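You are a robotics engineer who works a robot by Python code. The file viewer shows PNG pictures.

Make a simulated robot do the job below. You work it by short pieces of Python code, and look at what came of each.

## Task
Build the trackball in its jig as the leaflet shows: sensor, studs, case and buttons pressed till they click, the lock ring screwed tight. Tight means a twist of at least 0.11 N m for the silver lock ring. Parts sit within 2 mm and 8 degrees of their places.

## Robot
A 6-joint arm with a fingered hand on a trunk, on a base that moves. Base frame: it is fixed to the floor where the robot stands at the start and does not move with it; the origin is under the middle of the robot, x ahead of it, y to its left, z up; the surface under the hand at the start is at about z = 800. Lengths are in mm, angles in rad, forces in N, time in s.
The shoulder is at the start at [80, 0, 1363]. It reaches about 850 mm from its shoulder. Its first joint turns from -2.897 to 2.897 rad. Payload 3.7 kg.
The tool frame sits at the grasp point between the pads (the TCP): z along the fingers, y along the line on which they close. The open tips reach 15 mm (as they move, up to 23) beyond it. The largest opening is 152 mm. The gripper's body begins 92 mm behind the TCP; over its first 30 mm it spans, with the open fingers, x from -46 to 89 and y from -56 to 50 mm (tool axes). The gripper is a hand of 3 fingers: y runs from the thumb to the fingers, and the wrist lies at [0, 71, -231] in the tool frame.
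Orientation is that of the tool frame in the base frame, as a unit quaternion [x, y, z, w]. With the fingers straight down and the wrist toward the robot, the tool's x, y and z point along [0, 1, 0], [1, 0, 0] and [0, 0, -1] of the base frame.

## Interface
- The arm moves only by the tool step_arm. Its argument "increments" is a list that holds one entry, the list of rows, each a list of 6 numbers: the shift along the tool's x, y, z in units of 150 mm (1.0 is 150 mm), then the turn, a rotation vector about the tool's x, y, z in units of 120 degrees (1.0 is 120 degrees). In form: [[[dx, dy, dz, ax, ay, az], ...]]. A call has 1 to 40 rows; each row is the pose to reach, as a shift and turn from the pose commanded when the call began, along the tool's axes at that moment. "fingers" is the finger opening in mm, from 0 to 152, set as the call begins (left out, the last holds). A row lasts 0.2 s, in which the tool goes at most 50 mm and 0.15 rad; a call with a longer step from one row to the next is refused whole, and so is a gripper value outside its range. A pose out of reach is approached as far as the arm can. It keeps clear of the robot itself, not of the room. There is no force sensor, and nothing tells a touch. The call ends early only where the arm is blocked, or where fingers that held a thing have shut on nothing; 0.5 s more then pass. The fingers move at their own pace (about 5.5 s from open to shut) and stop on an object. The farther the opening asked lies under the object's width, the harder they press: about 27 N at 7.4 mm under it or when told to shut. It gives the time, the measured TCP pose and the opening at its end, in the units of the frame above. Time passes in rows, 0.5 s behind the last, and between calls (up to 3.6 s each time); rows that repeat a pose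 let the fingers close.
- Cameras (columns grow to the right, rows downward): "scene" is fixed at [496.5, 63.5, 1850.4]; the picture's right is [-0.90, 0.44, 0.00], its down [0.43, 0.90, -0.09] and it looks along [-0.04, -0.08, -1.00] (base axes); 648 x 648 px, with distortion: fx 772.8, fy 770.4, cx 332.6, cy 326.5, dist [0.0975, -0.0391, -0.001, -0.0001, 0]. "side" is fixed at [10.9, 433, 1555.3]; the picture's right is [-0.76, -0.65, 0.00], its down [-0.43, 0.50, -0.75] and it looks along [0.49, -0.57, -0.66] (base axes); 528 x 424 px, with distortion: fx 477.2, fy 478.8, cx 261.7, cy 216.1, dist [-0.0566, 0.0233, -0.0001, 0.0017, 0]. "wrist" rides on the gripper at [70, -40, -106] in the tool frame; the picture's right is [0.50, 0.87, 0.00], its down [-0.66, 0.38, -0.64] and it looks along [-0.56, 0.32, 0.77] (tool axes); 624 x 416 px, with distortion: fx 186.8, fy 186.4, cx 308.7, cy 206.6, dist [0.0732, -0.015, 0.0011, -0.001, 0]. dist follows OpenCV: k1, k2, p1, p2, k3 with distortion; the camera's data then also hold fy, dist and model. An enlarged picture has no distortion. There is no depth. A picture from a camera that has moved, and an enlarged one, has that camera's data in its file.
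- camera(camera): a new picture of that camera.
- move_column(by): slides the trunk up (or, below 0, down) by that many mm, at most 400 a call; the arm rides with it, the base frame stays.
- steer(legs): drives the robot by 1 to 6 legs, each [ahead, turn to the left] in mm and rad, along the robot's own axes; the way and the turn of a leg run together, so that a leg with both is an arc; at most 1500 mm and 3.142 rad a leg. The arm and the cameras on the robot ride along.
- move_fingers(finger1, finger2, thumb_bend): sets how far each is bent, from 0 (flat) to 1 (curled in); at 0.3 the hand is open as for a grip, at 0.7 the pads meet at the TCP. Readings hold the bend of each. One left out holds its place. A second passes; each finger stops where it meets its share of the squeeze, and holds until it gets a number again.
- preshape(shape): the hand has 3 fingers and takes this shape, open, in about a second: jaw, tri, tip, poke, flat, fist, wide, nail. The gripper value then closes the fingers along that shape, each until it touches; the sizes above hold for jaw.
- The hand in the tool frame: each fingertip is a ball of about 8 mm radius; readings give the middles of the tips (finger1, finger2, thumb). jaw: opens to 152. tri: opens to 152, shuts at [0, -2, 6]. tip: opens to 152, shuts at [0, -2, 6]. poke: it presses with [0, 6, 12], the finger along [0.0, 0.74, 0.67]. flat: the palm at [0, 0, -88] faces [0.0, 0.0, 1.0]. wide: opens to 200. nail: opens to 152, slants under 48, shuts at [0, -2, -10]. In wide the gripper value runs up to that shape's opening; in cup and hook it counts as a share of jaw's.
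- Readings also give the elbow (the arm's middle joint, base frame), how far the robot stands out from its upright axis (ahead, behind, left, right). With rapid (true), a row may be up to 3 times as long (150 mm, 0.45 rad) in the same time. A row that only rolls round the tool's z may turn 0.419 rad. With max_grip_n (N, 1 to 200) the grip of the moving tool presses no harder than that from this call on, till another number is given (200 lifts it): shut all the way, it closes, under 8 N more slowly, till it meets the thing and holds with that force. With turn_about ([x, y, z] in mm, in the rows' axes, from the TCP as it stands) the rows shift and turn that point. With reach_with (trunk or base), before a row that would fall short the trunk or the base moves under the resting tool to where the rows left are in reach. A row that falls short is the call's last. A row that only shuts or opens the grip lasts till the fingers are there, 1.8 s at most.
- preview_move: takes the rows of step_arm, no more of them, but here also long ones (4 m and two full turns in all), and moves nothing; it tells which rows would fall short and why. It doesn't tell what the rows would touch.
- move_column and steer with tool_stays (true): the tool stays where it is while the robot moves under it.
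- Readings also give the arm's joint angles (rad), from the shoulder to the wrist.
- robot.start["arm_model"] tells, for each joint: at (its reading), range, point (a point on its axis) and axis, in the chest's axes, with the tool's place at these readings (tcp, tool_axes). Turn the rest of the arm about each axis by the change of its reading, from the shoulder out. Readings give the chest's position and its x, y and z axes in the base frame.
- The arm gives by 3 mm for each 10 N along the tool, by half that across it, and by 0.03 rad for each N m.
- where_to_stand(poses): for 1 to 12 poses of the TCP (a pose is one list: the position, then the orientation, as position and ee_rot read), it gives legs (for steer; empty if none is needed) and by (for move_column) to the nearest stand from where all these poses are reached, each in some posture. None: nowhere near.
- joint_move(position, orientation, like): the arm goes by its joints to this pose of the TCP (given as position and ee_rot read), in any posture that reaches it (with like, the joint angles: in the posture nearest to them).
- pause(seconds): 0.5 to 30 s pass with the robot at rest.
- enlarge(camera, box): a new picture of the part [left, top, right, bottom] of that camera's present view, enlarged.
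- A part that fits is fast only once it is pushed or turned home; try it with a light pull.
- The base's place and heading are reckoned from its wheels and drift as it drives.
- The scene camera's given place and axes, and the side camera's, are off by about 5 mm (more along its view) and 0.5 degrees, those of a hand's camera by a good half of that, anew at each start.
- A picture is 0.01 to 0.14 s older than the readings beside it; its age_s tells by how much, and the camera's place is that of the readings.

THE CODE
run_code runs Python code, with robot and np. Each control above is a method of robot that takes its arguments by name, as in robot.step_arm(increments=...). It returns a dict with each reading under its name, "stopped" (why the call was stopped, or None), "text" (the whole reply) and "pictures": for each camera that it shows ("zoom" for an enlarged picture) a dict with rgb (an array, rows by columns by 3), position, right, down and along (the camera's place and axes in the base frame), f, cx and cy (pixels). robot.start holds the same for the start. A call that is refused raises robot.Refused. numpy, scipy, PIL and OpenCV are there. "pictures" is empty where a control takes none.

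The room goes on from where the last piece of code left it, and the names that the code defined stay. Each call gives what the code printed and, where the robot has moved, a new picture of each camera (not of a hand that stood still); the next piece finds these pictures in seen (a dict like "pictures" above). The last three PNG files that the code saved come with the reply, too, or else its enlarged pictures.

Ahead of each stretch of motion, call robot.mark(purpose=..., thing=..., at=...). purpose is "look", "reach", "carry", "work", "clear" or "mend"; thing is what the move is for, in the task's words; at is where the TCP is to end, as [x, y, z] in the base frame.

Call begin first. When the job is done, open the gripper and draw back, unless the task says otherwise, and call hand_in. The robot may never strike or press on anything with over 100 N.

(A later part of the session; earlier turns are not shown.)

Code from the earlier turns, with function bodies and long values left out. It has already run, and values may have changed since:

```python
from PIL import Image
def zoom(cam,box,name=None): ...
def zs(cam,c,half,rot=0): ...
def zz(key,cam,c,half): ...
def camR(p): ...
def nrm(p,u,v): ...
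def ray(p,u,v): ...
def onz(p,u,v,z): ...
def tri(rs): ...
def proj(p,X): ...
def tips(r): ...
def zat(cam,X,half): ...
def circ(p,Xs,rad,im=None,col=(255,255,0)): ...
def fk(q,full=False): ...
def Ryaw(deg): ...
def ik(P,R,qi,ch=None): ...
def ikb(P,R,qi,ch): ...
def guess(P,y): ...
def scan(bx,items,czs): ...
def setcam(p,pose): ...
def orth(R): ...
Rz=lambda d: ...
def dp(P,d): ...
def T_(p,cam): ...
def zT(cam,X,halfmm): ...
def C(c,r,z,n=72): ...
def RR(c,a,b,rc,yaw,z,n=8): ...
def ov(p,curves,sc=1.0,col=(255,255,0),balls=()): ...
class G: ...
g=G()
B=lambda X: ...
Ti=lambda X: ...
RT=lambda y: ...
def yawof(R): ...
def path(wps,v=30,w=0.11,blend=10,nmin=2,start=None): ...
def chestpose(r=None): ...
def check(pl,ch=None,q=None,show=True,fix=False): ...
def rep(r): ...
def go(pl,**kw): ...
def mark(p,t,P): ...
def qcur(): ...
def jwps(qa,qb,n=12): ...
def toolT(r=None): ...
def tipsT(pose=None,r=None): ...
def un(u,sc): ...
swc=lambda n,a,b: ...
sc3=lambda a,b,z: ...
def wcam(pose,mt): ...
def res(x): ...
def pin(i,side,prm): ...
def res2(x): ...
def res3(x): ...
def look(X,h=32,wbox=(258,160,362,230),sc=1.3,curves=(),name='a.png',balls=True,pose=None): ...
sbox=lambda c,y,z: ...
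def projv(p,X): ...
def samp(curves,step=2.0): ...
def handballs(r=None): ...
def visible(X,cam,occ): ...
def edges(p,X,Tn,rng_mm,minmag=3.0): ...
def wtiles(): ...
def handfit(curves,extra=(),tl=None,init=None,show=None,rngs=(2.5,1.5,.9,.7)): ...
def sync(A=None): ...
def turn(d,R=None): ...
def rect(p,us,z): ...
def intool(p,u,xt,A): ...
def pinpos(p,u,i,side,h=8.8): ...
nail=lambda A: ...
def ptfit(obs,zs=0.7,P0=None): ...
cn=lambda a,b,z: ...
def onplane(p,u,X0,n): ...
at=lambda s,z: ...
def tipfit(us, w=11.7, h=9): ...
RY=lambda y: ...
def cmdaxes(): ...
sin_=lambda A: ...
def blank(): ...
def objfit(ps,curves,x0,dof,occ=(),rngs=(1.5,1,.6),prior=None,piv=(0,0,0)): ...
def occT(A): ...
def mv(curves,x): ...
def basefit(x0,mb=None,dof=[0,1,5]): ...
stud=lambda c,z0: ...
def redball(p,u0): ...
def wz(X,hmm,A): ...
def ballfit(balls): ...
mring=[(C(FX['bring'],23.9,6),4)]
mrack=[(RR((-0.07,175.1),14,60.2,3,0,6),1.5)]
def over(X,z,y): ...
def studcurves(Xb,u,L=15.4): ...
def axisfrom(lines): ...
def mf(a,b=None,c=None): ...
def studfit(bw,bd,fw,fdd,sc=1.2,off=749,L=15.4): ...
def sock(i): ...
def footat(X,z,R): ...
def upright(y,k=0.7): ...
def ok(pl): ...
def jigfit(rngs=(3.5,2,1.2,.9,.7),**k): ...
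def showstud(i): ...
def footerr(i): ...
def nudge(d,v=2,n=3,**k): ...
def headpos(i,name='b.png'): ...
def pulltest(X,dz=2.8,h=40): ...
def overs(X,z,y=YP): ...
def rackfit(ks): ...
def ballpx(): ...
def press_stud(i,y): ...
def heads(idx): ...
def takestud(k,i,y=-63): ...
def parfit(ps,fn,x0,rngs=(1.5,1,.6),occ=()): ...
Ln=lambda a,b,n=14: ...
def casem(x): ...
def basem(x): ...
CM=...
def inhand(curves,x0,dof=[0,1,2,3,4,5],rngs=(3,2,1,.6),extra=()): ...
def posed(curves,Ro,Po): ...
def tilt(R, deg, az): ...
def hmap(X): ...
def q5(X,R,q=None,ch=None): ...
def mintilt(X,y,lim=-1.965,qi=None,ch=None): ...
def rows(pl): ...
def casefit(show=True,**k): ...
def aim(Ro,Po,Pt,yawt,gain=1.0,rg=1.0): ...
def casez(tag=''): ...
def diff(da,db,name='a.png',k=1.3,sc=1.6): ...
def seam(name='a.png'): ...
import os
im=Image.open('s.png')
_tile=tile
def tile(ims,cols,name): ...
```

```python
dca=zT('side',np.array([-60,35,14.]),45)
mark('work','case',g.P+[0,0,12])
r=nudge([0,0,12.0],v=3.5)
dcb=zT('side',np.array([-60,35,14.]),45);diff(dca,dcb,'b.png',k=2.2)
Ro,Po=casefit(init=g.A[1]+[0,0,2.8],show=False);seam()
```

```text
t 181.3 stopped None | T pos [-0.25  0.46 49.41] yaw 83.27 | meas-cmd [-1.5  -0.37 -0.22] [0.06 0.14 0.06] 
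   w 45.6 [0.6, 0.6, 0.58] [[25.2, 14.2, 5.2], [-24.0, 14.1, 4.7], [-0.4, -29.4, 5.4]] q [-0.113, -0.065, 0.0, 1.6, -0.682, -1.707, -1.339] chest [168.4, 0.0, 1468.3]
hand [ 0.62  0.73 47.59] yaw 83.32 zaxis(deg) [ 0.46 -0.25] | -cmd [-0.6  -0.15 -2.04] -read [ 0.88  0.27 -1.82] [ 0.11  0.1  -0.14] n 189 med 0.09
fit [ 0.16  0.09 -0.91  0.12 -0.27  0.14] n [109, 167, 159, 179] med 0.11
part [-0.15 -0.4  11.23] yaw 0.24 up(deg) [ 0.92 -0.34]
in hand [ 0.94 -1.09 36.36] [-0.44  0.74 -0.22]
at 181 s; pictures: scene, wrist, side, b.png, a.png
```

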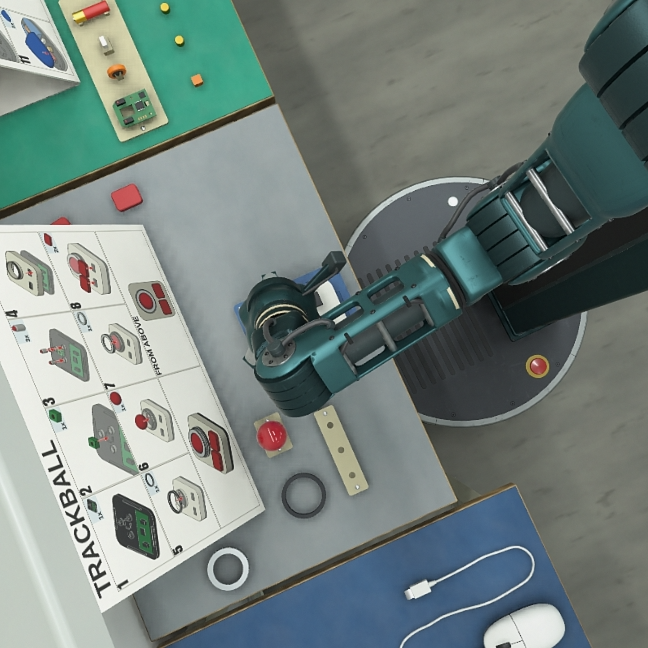

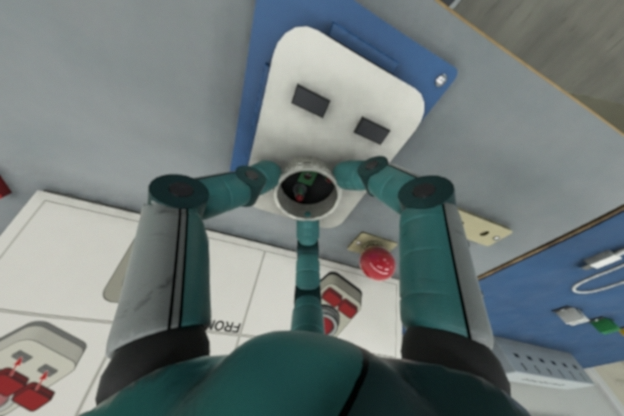

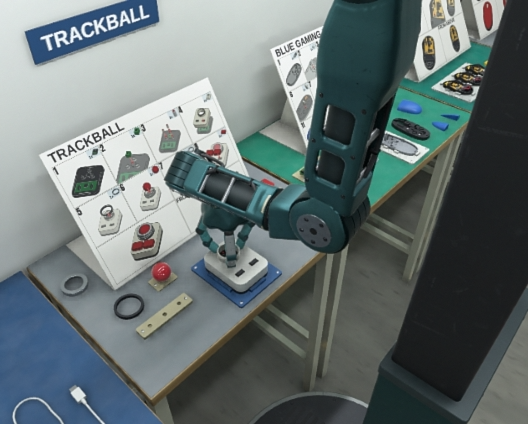

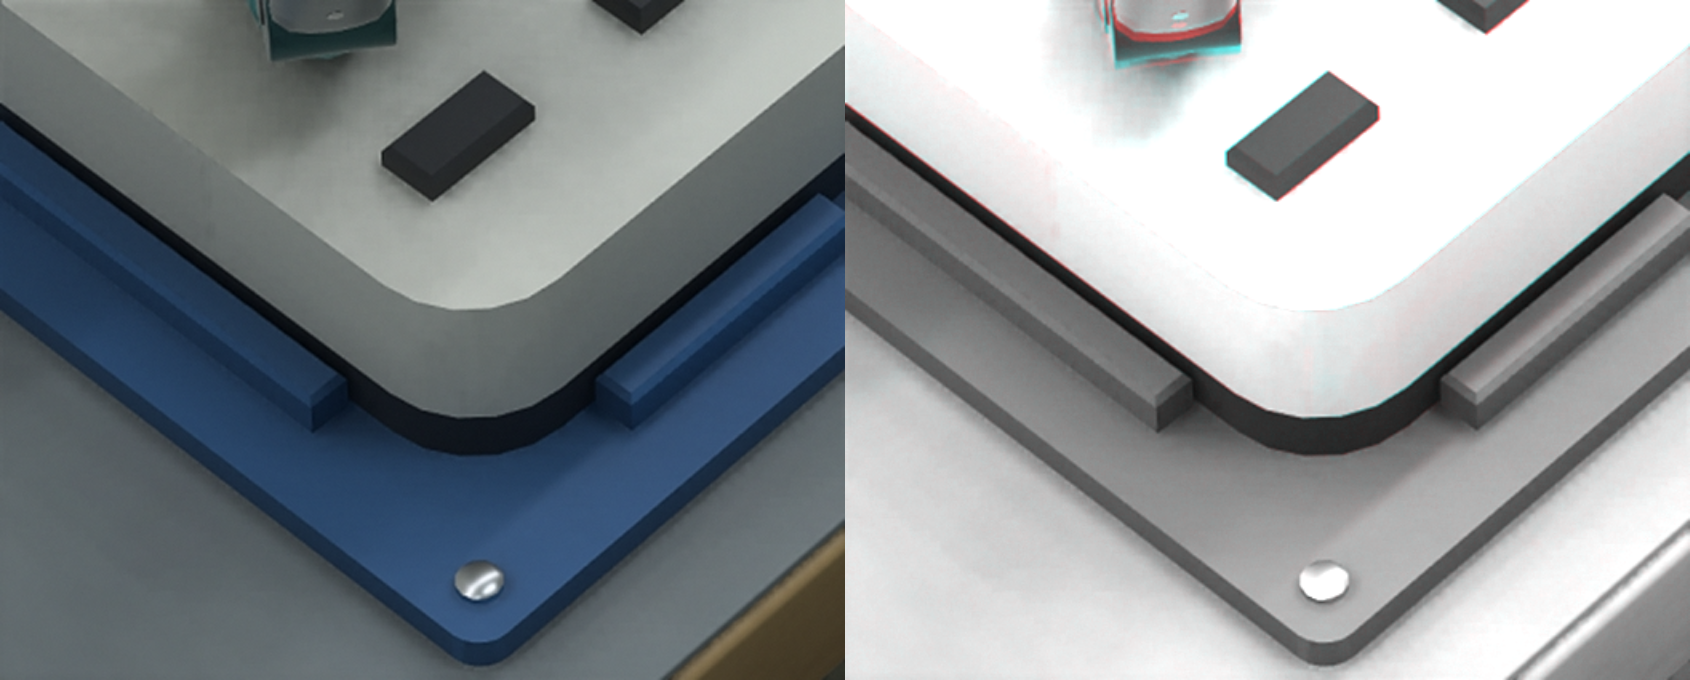

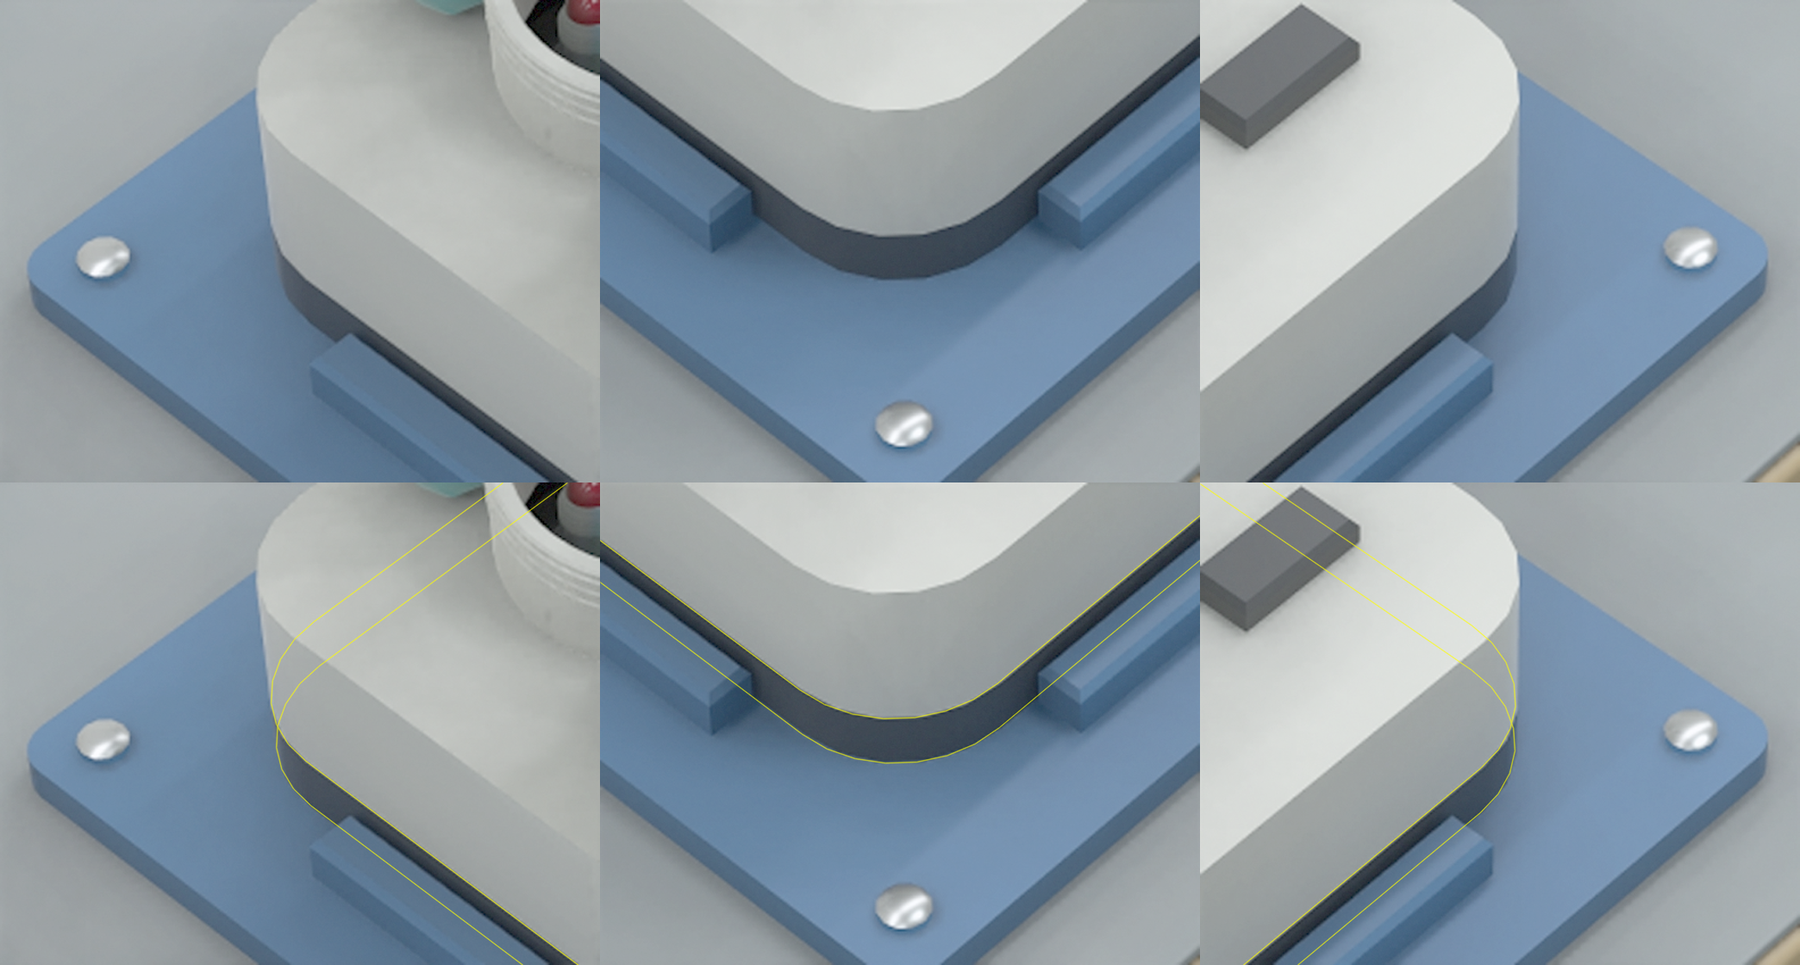

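```python
dca=zT('side',np.array([-20,25,14.]),65)
r=nudge([0,0,2.6],v=1.5)
dcb=zT('side',np.array([-20,25,14.]),65);diff(dca,dcb,'b.png',k=2.2)
Ro,Po=casefit(init=g.A[1]+[0,0,1.5],show=False);seam()
```

```text
t 182.6 stopped None | T pos [ 0.29 -0.72 52.21] yaw 83.27 | meas-cmd [-1.   -1.57 -0.02] [0.06 0.14 0.06] 
   w 44.4 [0.6, 0.6, 0.58] [[25.2, 14.2, 5.2], [-24.7, 13.1, 5.9], [-0.4, -29.4, 5.4]] q [-0.11, -0.065, 0.0, 1.607, -0.682, -1.71, -1.346] chest [168.0, 0.2, 1468.4]
hand [ 0.72  0.31 48.45] yaw 83.48 zaxis(deg) [ 0.69 -0.32] | -cmd [-0.5  -0.57 -3.78] -read [ 0.43  1.03 -3.75] [ 0.05 -0.13  0.01] n 173 med 0.11
fit [-0.4   0.13 -0.54  0.19  0.45 -0.15] n [105, 163, 154, 175] med 0.1
part [-0.3  -0.74 11.55] yaw 0.24 up(deg) [ 1.14 -0.46]
in hand [ 1.37 -1.01 36.9 ] [-0.58  1.21 -0.07]
at 183 s; pictures: scene, wrist, side, b.png, a.png
```

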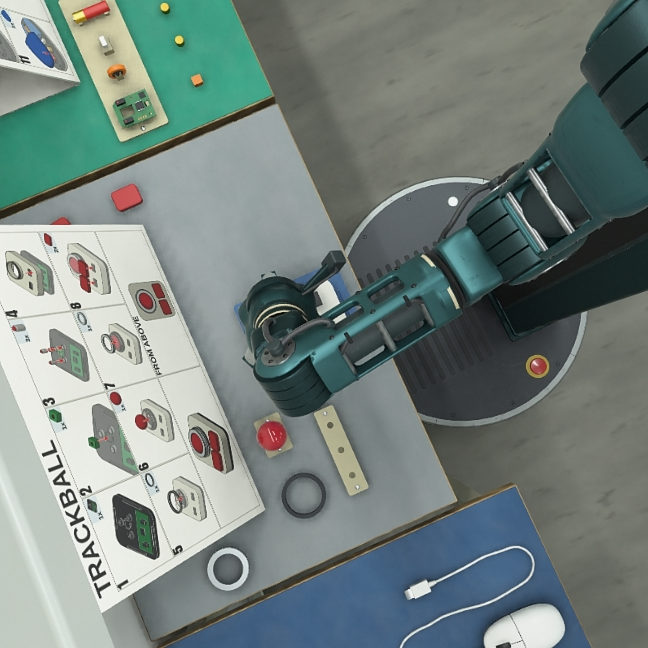

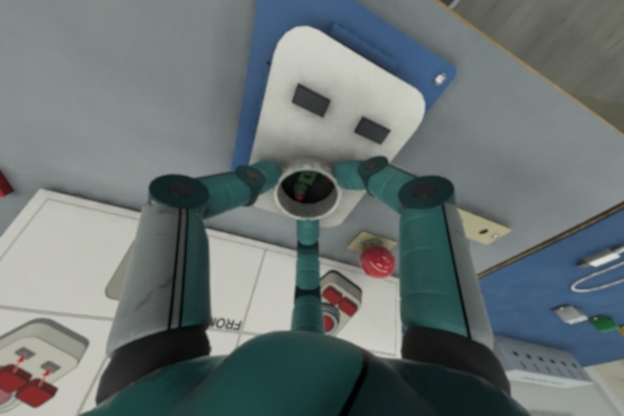

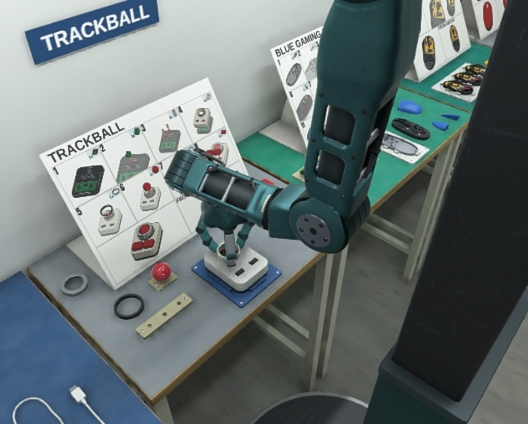

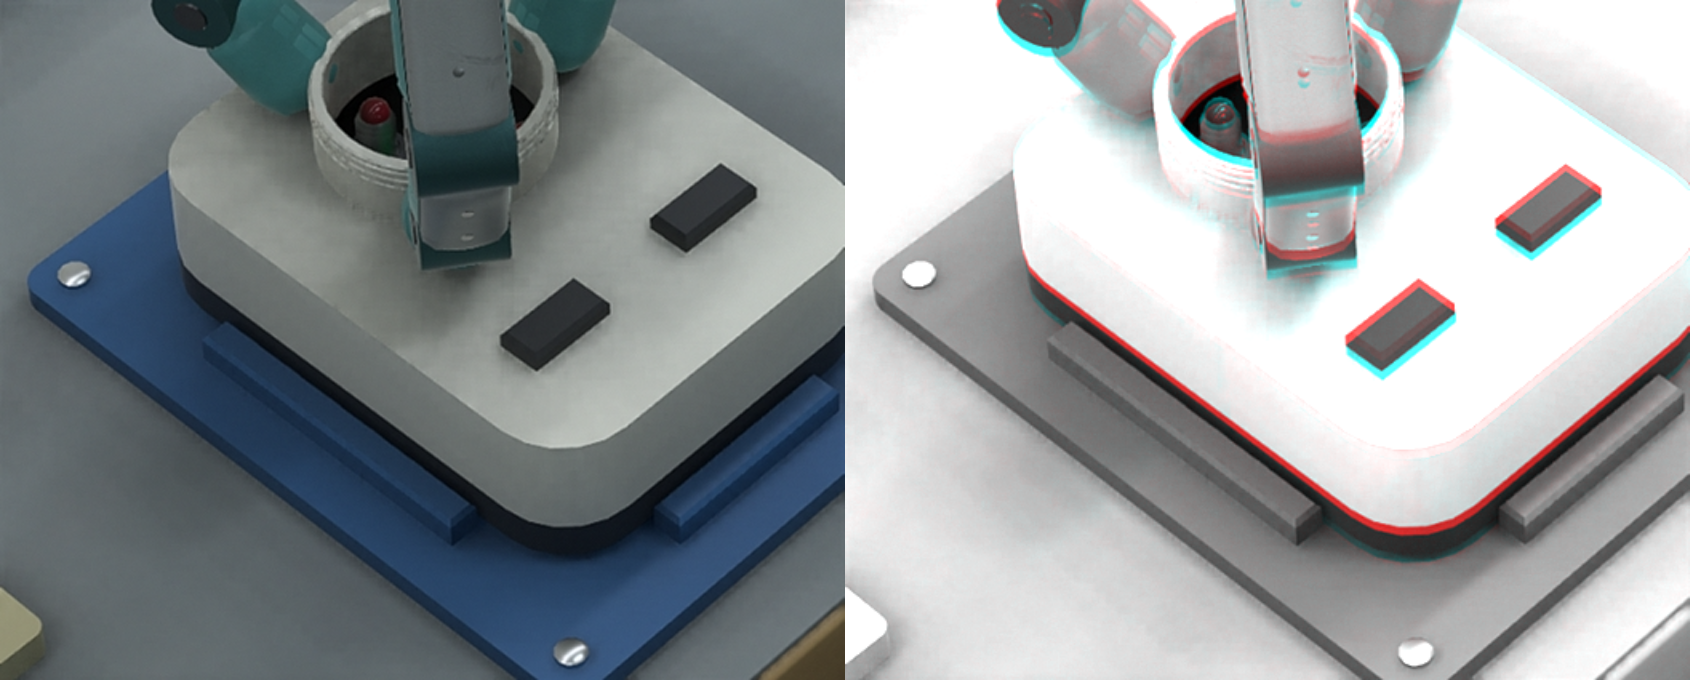

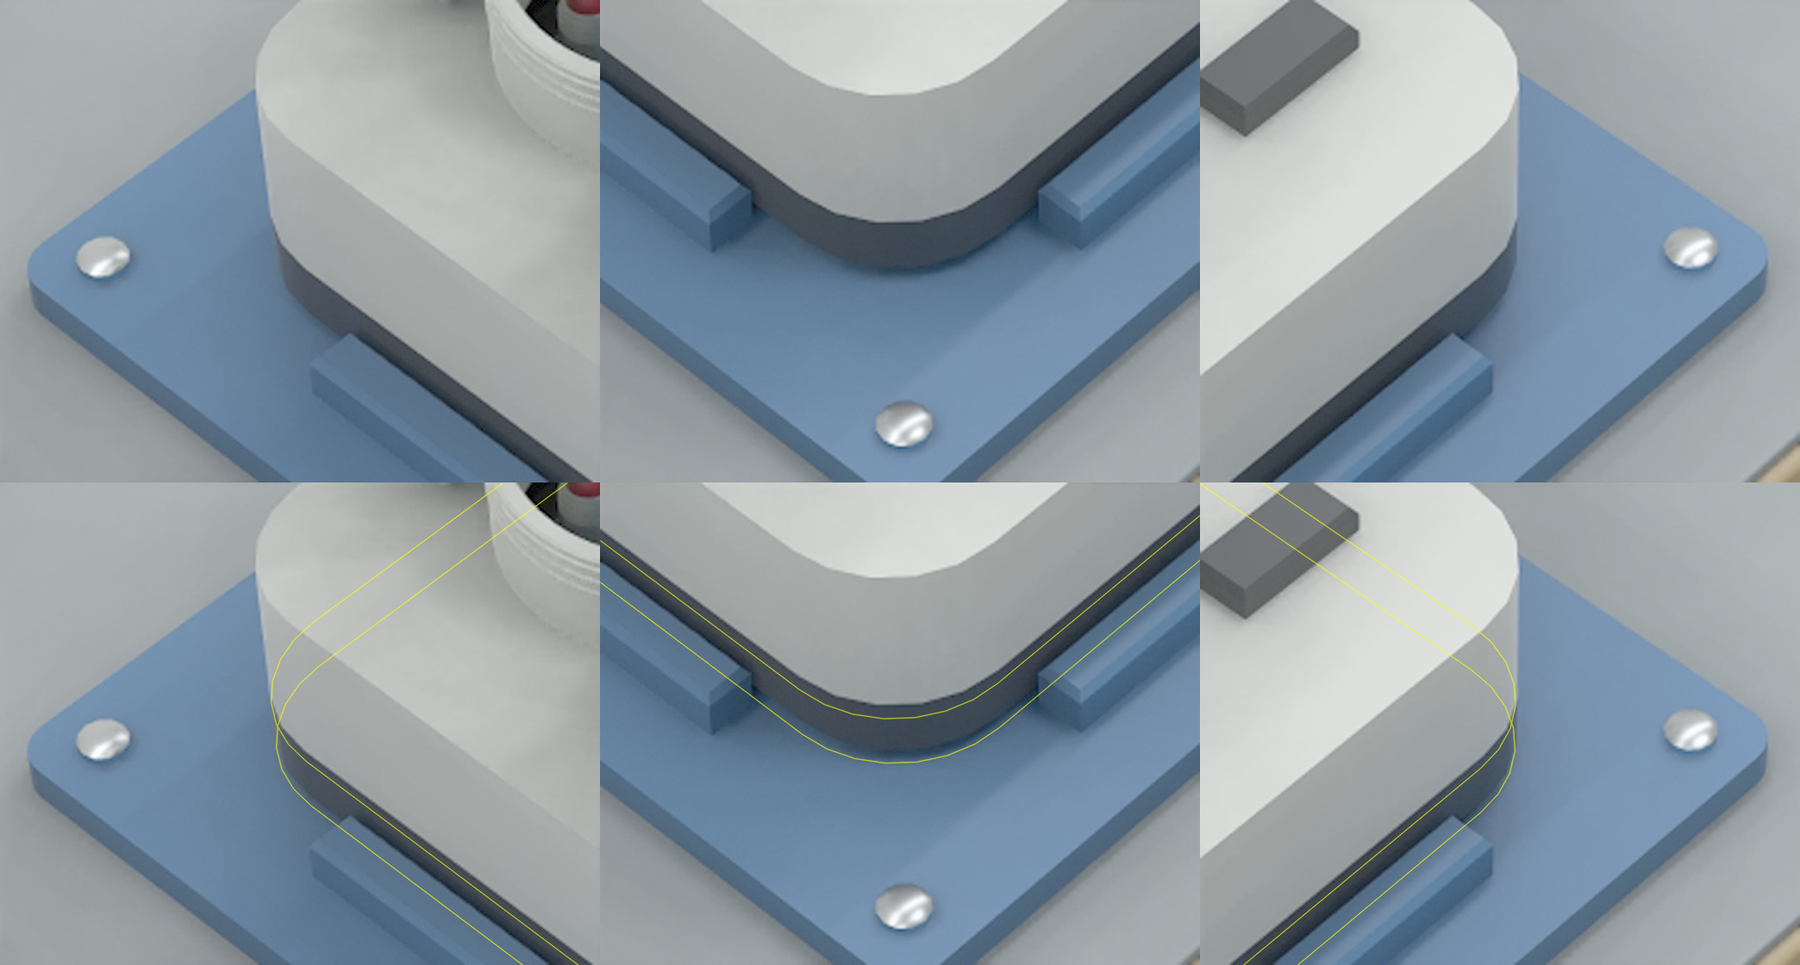

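```python
print([np.round(np.array(c[0]).min(0),1).tolist()+np.round(np.array(c[0]).max(0),1).tolist() for c in mrack+mring])
for z in(52,58,64):
    print(z,[(y,q5([0,0,z],RT(y),np.array([0,0,0,1.5,-.5,-1.8,-np.radians(y+9)]))) for y in(0,10,20,30,40,50)])
r=nudge([0,0,-3.0],v=2)
g.To=g.To+np.array([0.5,0.3,1.5]);OFF84=g.To.copy()
XB=np.array([69.45,209.95,0.]);YB=135
mark('clear','case',B([0,0,75]))
pl=[(g.P,g.R)]*2+path([(g.P+[0,0,26],RT(85)),(B([25,70,84]),RT(105)),(B([66,198,78]),RT(YB)),(B(XB+[0,0,55]),RT(YB)),(B(XB+[0,0,29]),RT(YB))],v=25,w=.11,blend=9)
ok(pl);print([np.round(Ti(p)).astype(int).tolist() for p,_ in pl])
r=go(pl[:5],fingers=72)
mark('reach','black ring',B(XB+[0,0,14]))
r=go(ok(path([(B([25,70,84]),RT(105)),(B([66,198,78]),RT(YB)),(B(XB+[0,0,55]),RT(YB)),(B(XB+[0,0,29]),RT(YB))],v=25,w=.11,blend=9)))
handfit(mring+mrack,init=Ti(g.P),rngs=(5,3.5,2,1.2,.9,.7))
look(XB+[0,0,10],h=60,wbox=(200,100,420,250),curves=[c for c,_ in mring+mrack]+[C(XB,29.5,6)],pose=(g.A[1],g.A[0]))
```

```text
[[-14.1, 114.9, 6.0, 13.9, 235.3, 6.0], [45.6, 186.1, 6.0, 93.3, 233.8, 6.0]]
52 [(0, -2.2), (10, -2.19), (20, -2.16), (30, -2.12), (40, -2.06), (50, -2.0)]
58 [(0, -2.23), (10, -2.21), (20, -2.18), (30, -2.14), (40, -2.08), (50, -2.02)]
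64 [(0, -2.25), (10, -2.23), (20, -2.2), (30, -2.16), (40, -2.1), (50, -2.04)]
t 183.4 stopped None | T pos [ 0.54  0.59 50.11] yaw 83.27 | meas-cmd [-0.7  -0.27  0.88] [0.05 0.03 0.06] 
   w 44.7 [0.6, 0.6, 0.58] [[25.2, 14.2, 5.2], [-24.2, 13.4, 5.7], [-0.4, -29.9, 5.4]] q [-0.112, -0.065, 0.0, 1.602, -0.682, -1.707, -1.339] chest [167.9, 0.2, 1468.4]
[[1, 1, 48], [1, 1, 48], [1, 1, 56], [2, 5, 72], [9, 24, 77], [16, 44, 80], [23, 65, 83], [30, 87, 83], [37, 109, 82], [45, 131, 81], [52, 153, 80], [59, 175, 79], [65, 196, 75], [69, 207, 58], [69, 210, 38], [69, 210, 29]]
t 185.9 stopped None | T pos [ 8.73 23.01 78.01] yaw 91.87 | meas-cmd [-0.23 -0.97  0.82] [-0.11  0.12  0.12] 
   w 72.1 [0.51, 0.51, 0.51] [[39.4, 22.8, 6.3], [-38.1, 22.0, 6.5], [-0.4, -44.2, 6.1]] q [-0.194, -0.059, 0.0, 1.709, -0.698, -1.758, -1.473] chest [168.6, 0.5, 1468.4]
t 188.8 stopped None | T pos [ 68.36 208.82  28.51] yaw 134.92 | meas-cmd [-1.13 -1.09 -0.49] [-0.15  0.06 -0.08] 
   w 72.1 [0.51, 0.51, 0.51] [[39.4, 22.8, 6.3], [-38.1, 22.0, 6.5], [-0.4, -44.2, 6.1]] q [-0.646, 0.23, 0.0, 1.152, -0.714, -1.361, -1.529] chest [168.3, 0.0, 1468.4]
hand [ 68.38 209.82  27.58] yaw 134.99 zaxis(deg) [ 0.1 -0.1] | -cmd [-1.07 -0.13 -1.42] -read [ 0.03  1.01 -0.93] [ 0.05 -0.16 -0.12] n 131 med 0.1
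at 189 s; pictures: scene, wrist, side, a.png
```

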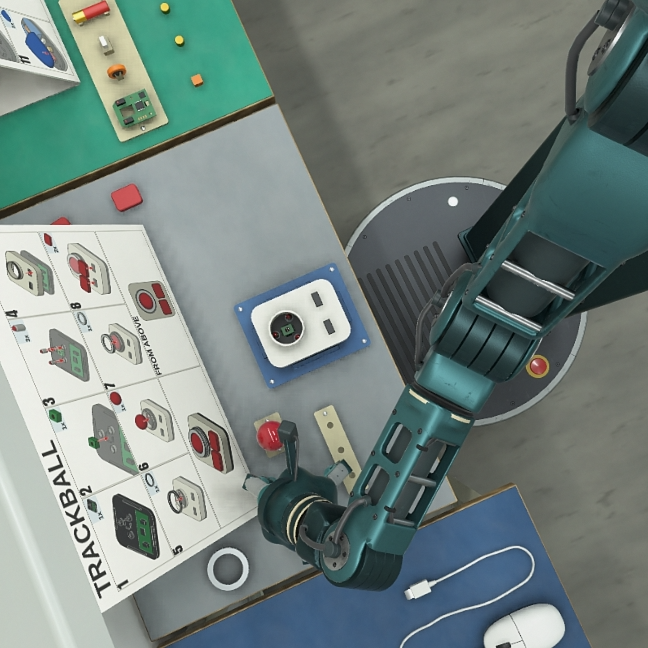

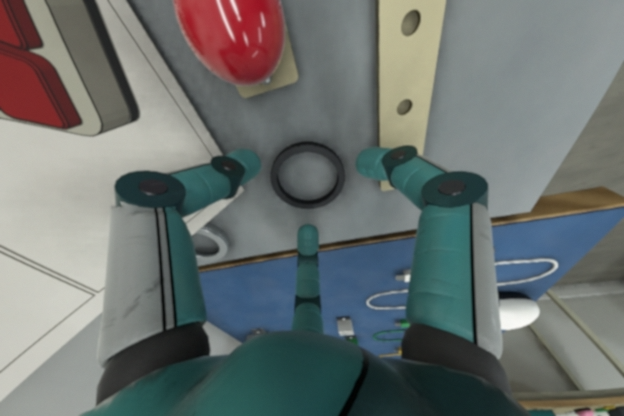

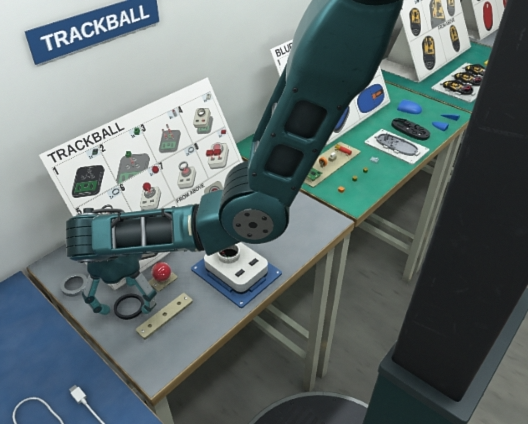

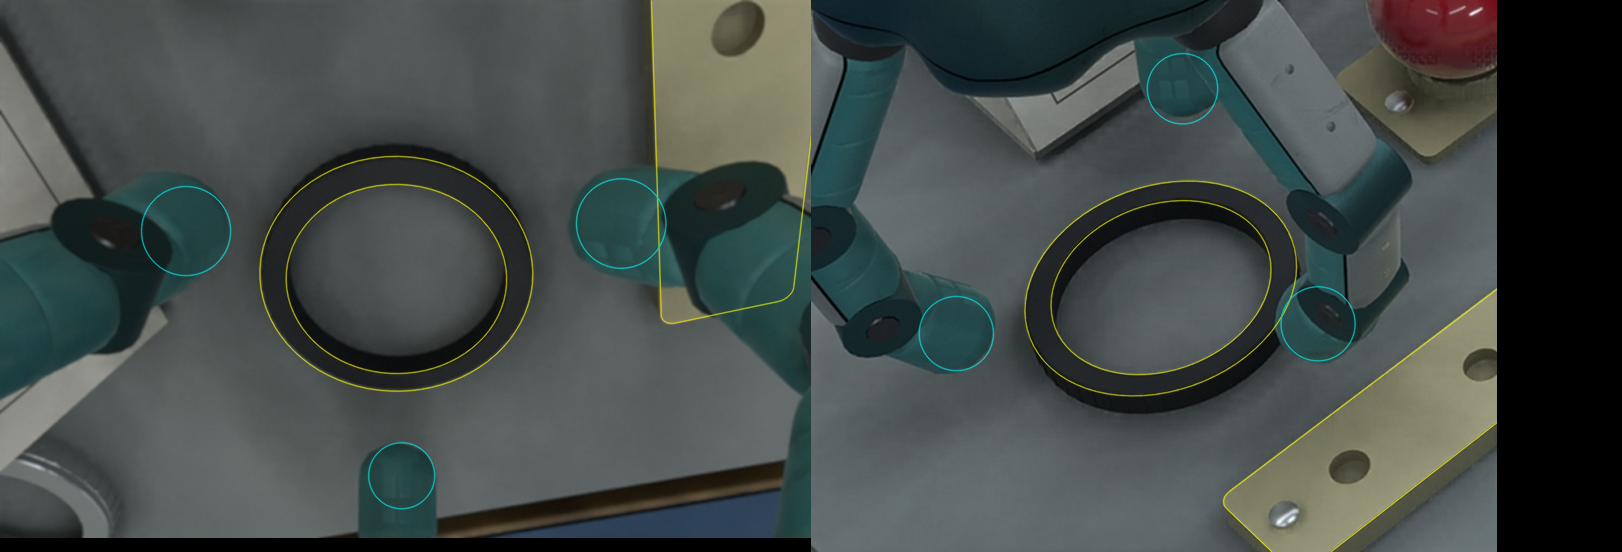

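```python
g.dneck=zT('side',np.array([0,0,40.]),36);g.sneck=zT('scene',np.array([-20,0,34.]),70);g.dcase=zT('side',np.array([-20,0,25.]),75)
sync()
r=nudge([0.8,0.1,12.8-g.A[1][2]],v=4.5,fingers=68)
r=go([(g.P,g.R)]*3,fingers=52,max_grip_n=7)
handfit(mrack+mring,init=Ti(g.P)+[0,0,1.5],rngs=(3.5,2,1.2,.9,.7))
look(XB+[0,0,6],h=48,wbox=(230,120,390,230),curves=[c for c,_ in mring+mrack]+[C(XB,29.5,6)],pose=(g.A[1],g.A[0]))
tile([ov(g.dneck,[],1.8),ov(g.sneck,[],1.2)],2,'b.png')
```

```text
t 190.2 stopped None | T pos [ 68.2  208.52  12.88] yaw 135.02 | meas-cmd [-1.04 -1.36  0.08] [-0.11 -0.04  0.02] 
   w 68.3 [0.52, 0.52, 0.52] [[36.6, 20.9, 6.2], [-37.1, 20.7, 6.1], [-0.3, -42.0, 6.3]] q [-0.644, 0.25, 0.0, 1.068, -0.724, -1.311, -1.487] chest [168.2, 0.0, 1468.4]
t 191.5 stopped None | T pos [ 67.48 209.1   14.28] yaw 134.92 | meas-cmd [-1.74 -0.76  1.48] [-0.11 -0.04 -0.08] 
   w 52.9 [0.56, 0.57, 0.56] [[29.6, 16.9, 6.4], [-29.4, 16.8, 6.1], [0.5, -33.9, 6.3]] q [-0.644, 0.25, 0.0, 1.073, -0.724, -1.314, -1.489] chest [168.1, -0.1, 1468.4]
hand [ 69.21 211.42  14.95] yaw 135.05 zaxis(deg) [ 0.21 -0.05] | -cmd [0.03 1.49 2.15] -read [1.74 2.32 0.67] [ 0.06 -0.17 -0.07] n 122 med 0.07
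at 192 s; pictures: scene, wrist, side, a.png, b.png
```

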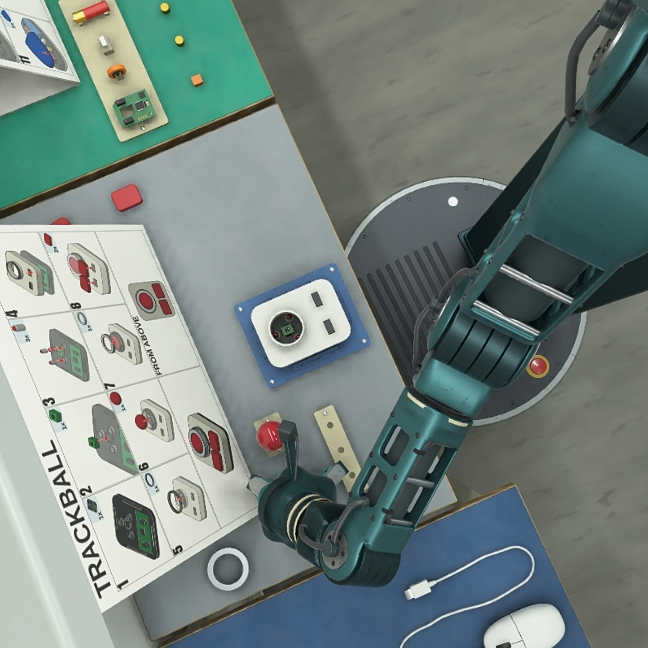

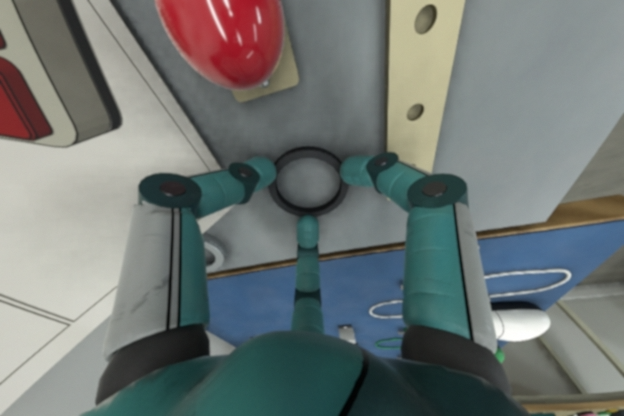

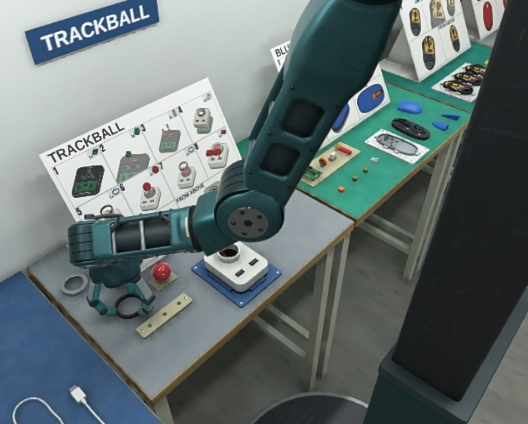

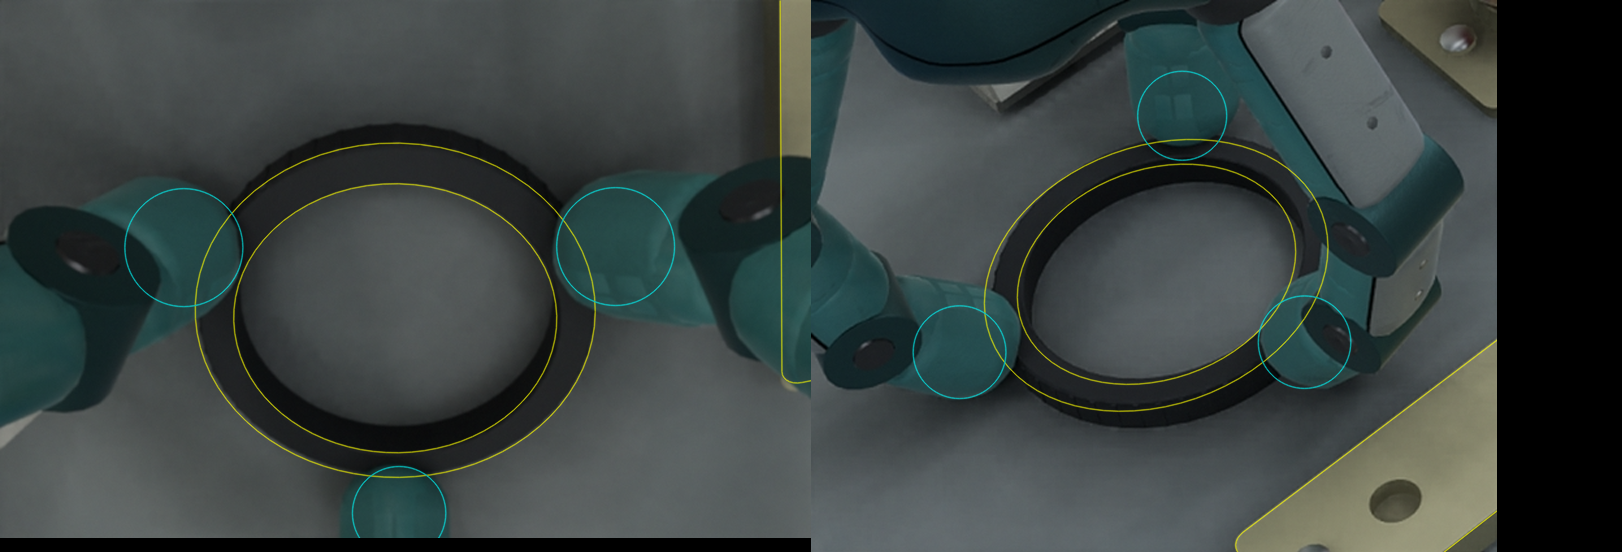

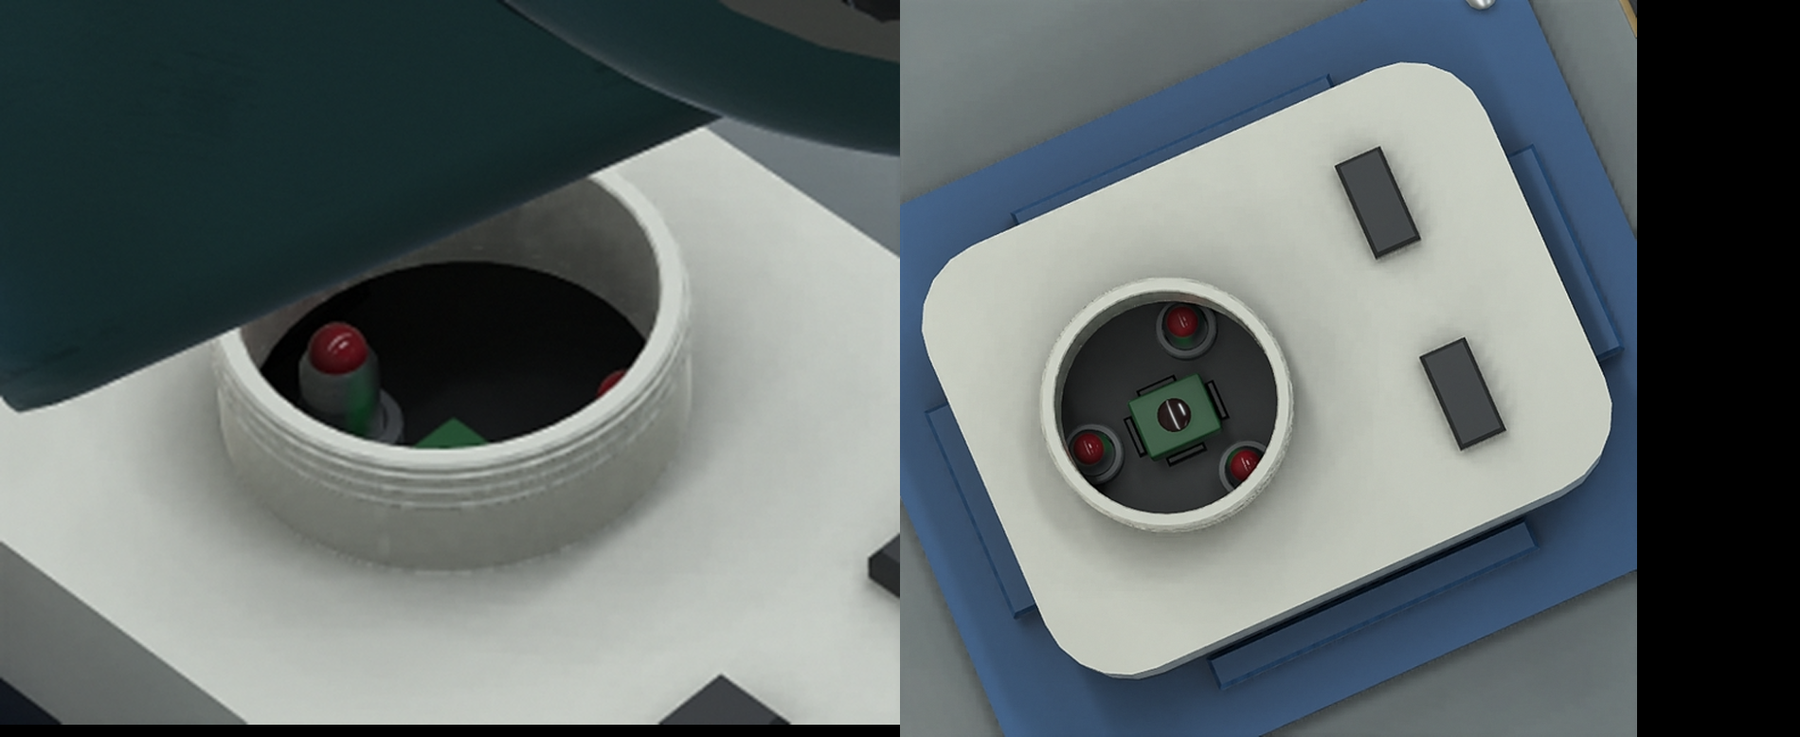

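```python
mark('carry','black ring',OFF84+g.TR@np.array([0,-.5,48.5]))
r=nudge([0,0,12],v=4)
handfit(mrack,init=Ti(g.P)+[0,1,0],rngs=(3.5,2,1.2,.9,.7))
print(mring[0][1],CM[0][1])
RM=[(C([0,0],23.9,6),mring[0][1]),(C([0,0],29.5,6),mring[0][1])]
Ro,Po=inhand(RM,np.r_[g.A[1]+[0.2,-1.4,-14.9],0,0,0],dof=[0,1,2,3,4])
look(Po+[0,0,6],h=48,wbox=(230,120,390,230),curves=posed(RM,Ro,Po),pose=(g.A[1],g.A[0]))
```

```text
t 192.9 stopped None | T pos [ 68.62 207.84  25.28] yaw 134.92 | meas-cmd [-0.64 -2.06  0.48] [-0.11 -0.04 -0.08] 
   w 51.8 [0.57, 0.56, 0.57] [[29.6, 16.7, 5.7], [-30.0, 16.9, 6.4], [0.5, -33.9, 6.3]] q [-0.646, 0.234, 0.0, 1.145, -0.716, -1.356, -1.524] chest [168.5, 0.0, 1468.4]
hand [ 68.31 207.84  25.15] yaw 135.15 zaxis(deg) [ 0.05 -0.08] | -cmd [-0.87 -2.09  0.35] -read [-0.31 -0.   -0.14] [ 0.02 -0.    0.03] n 101 med 0.03
4 1.5
fit [-0.42 -1.71 -1.19 -8.19 -1.45  0.  ] n [21, 25, 38, 34] med 0.16
part [ 68.09 204.73   9.06] yaw 0.1 up(deg) [-1.44  8.16]
at 193 s; pictures: scene, wrist, side, a.png
```

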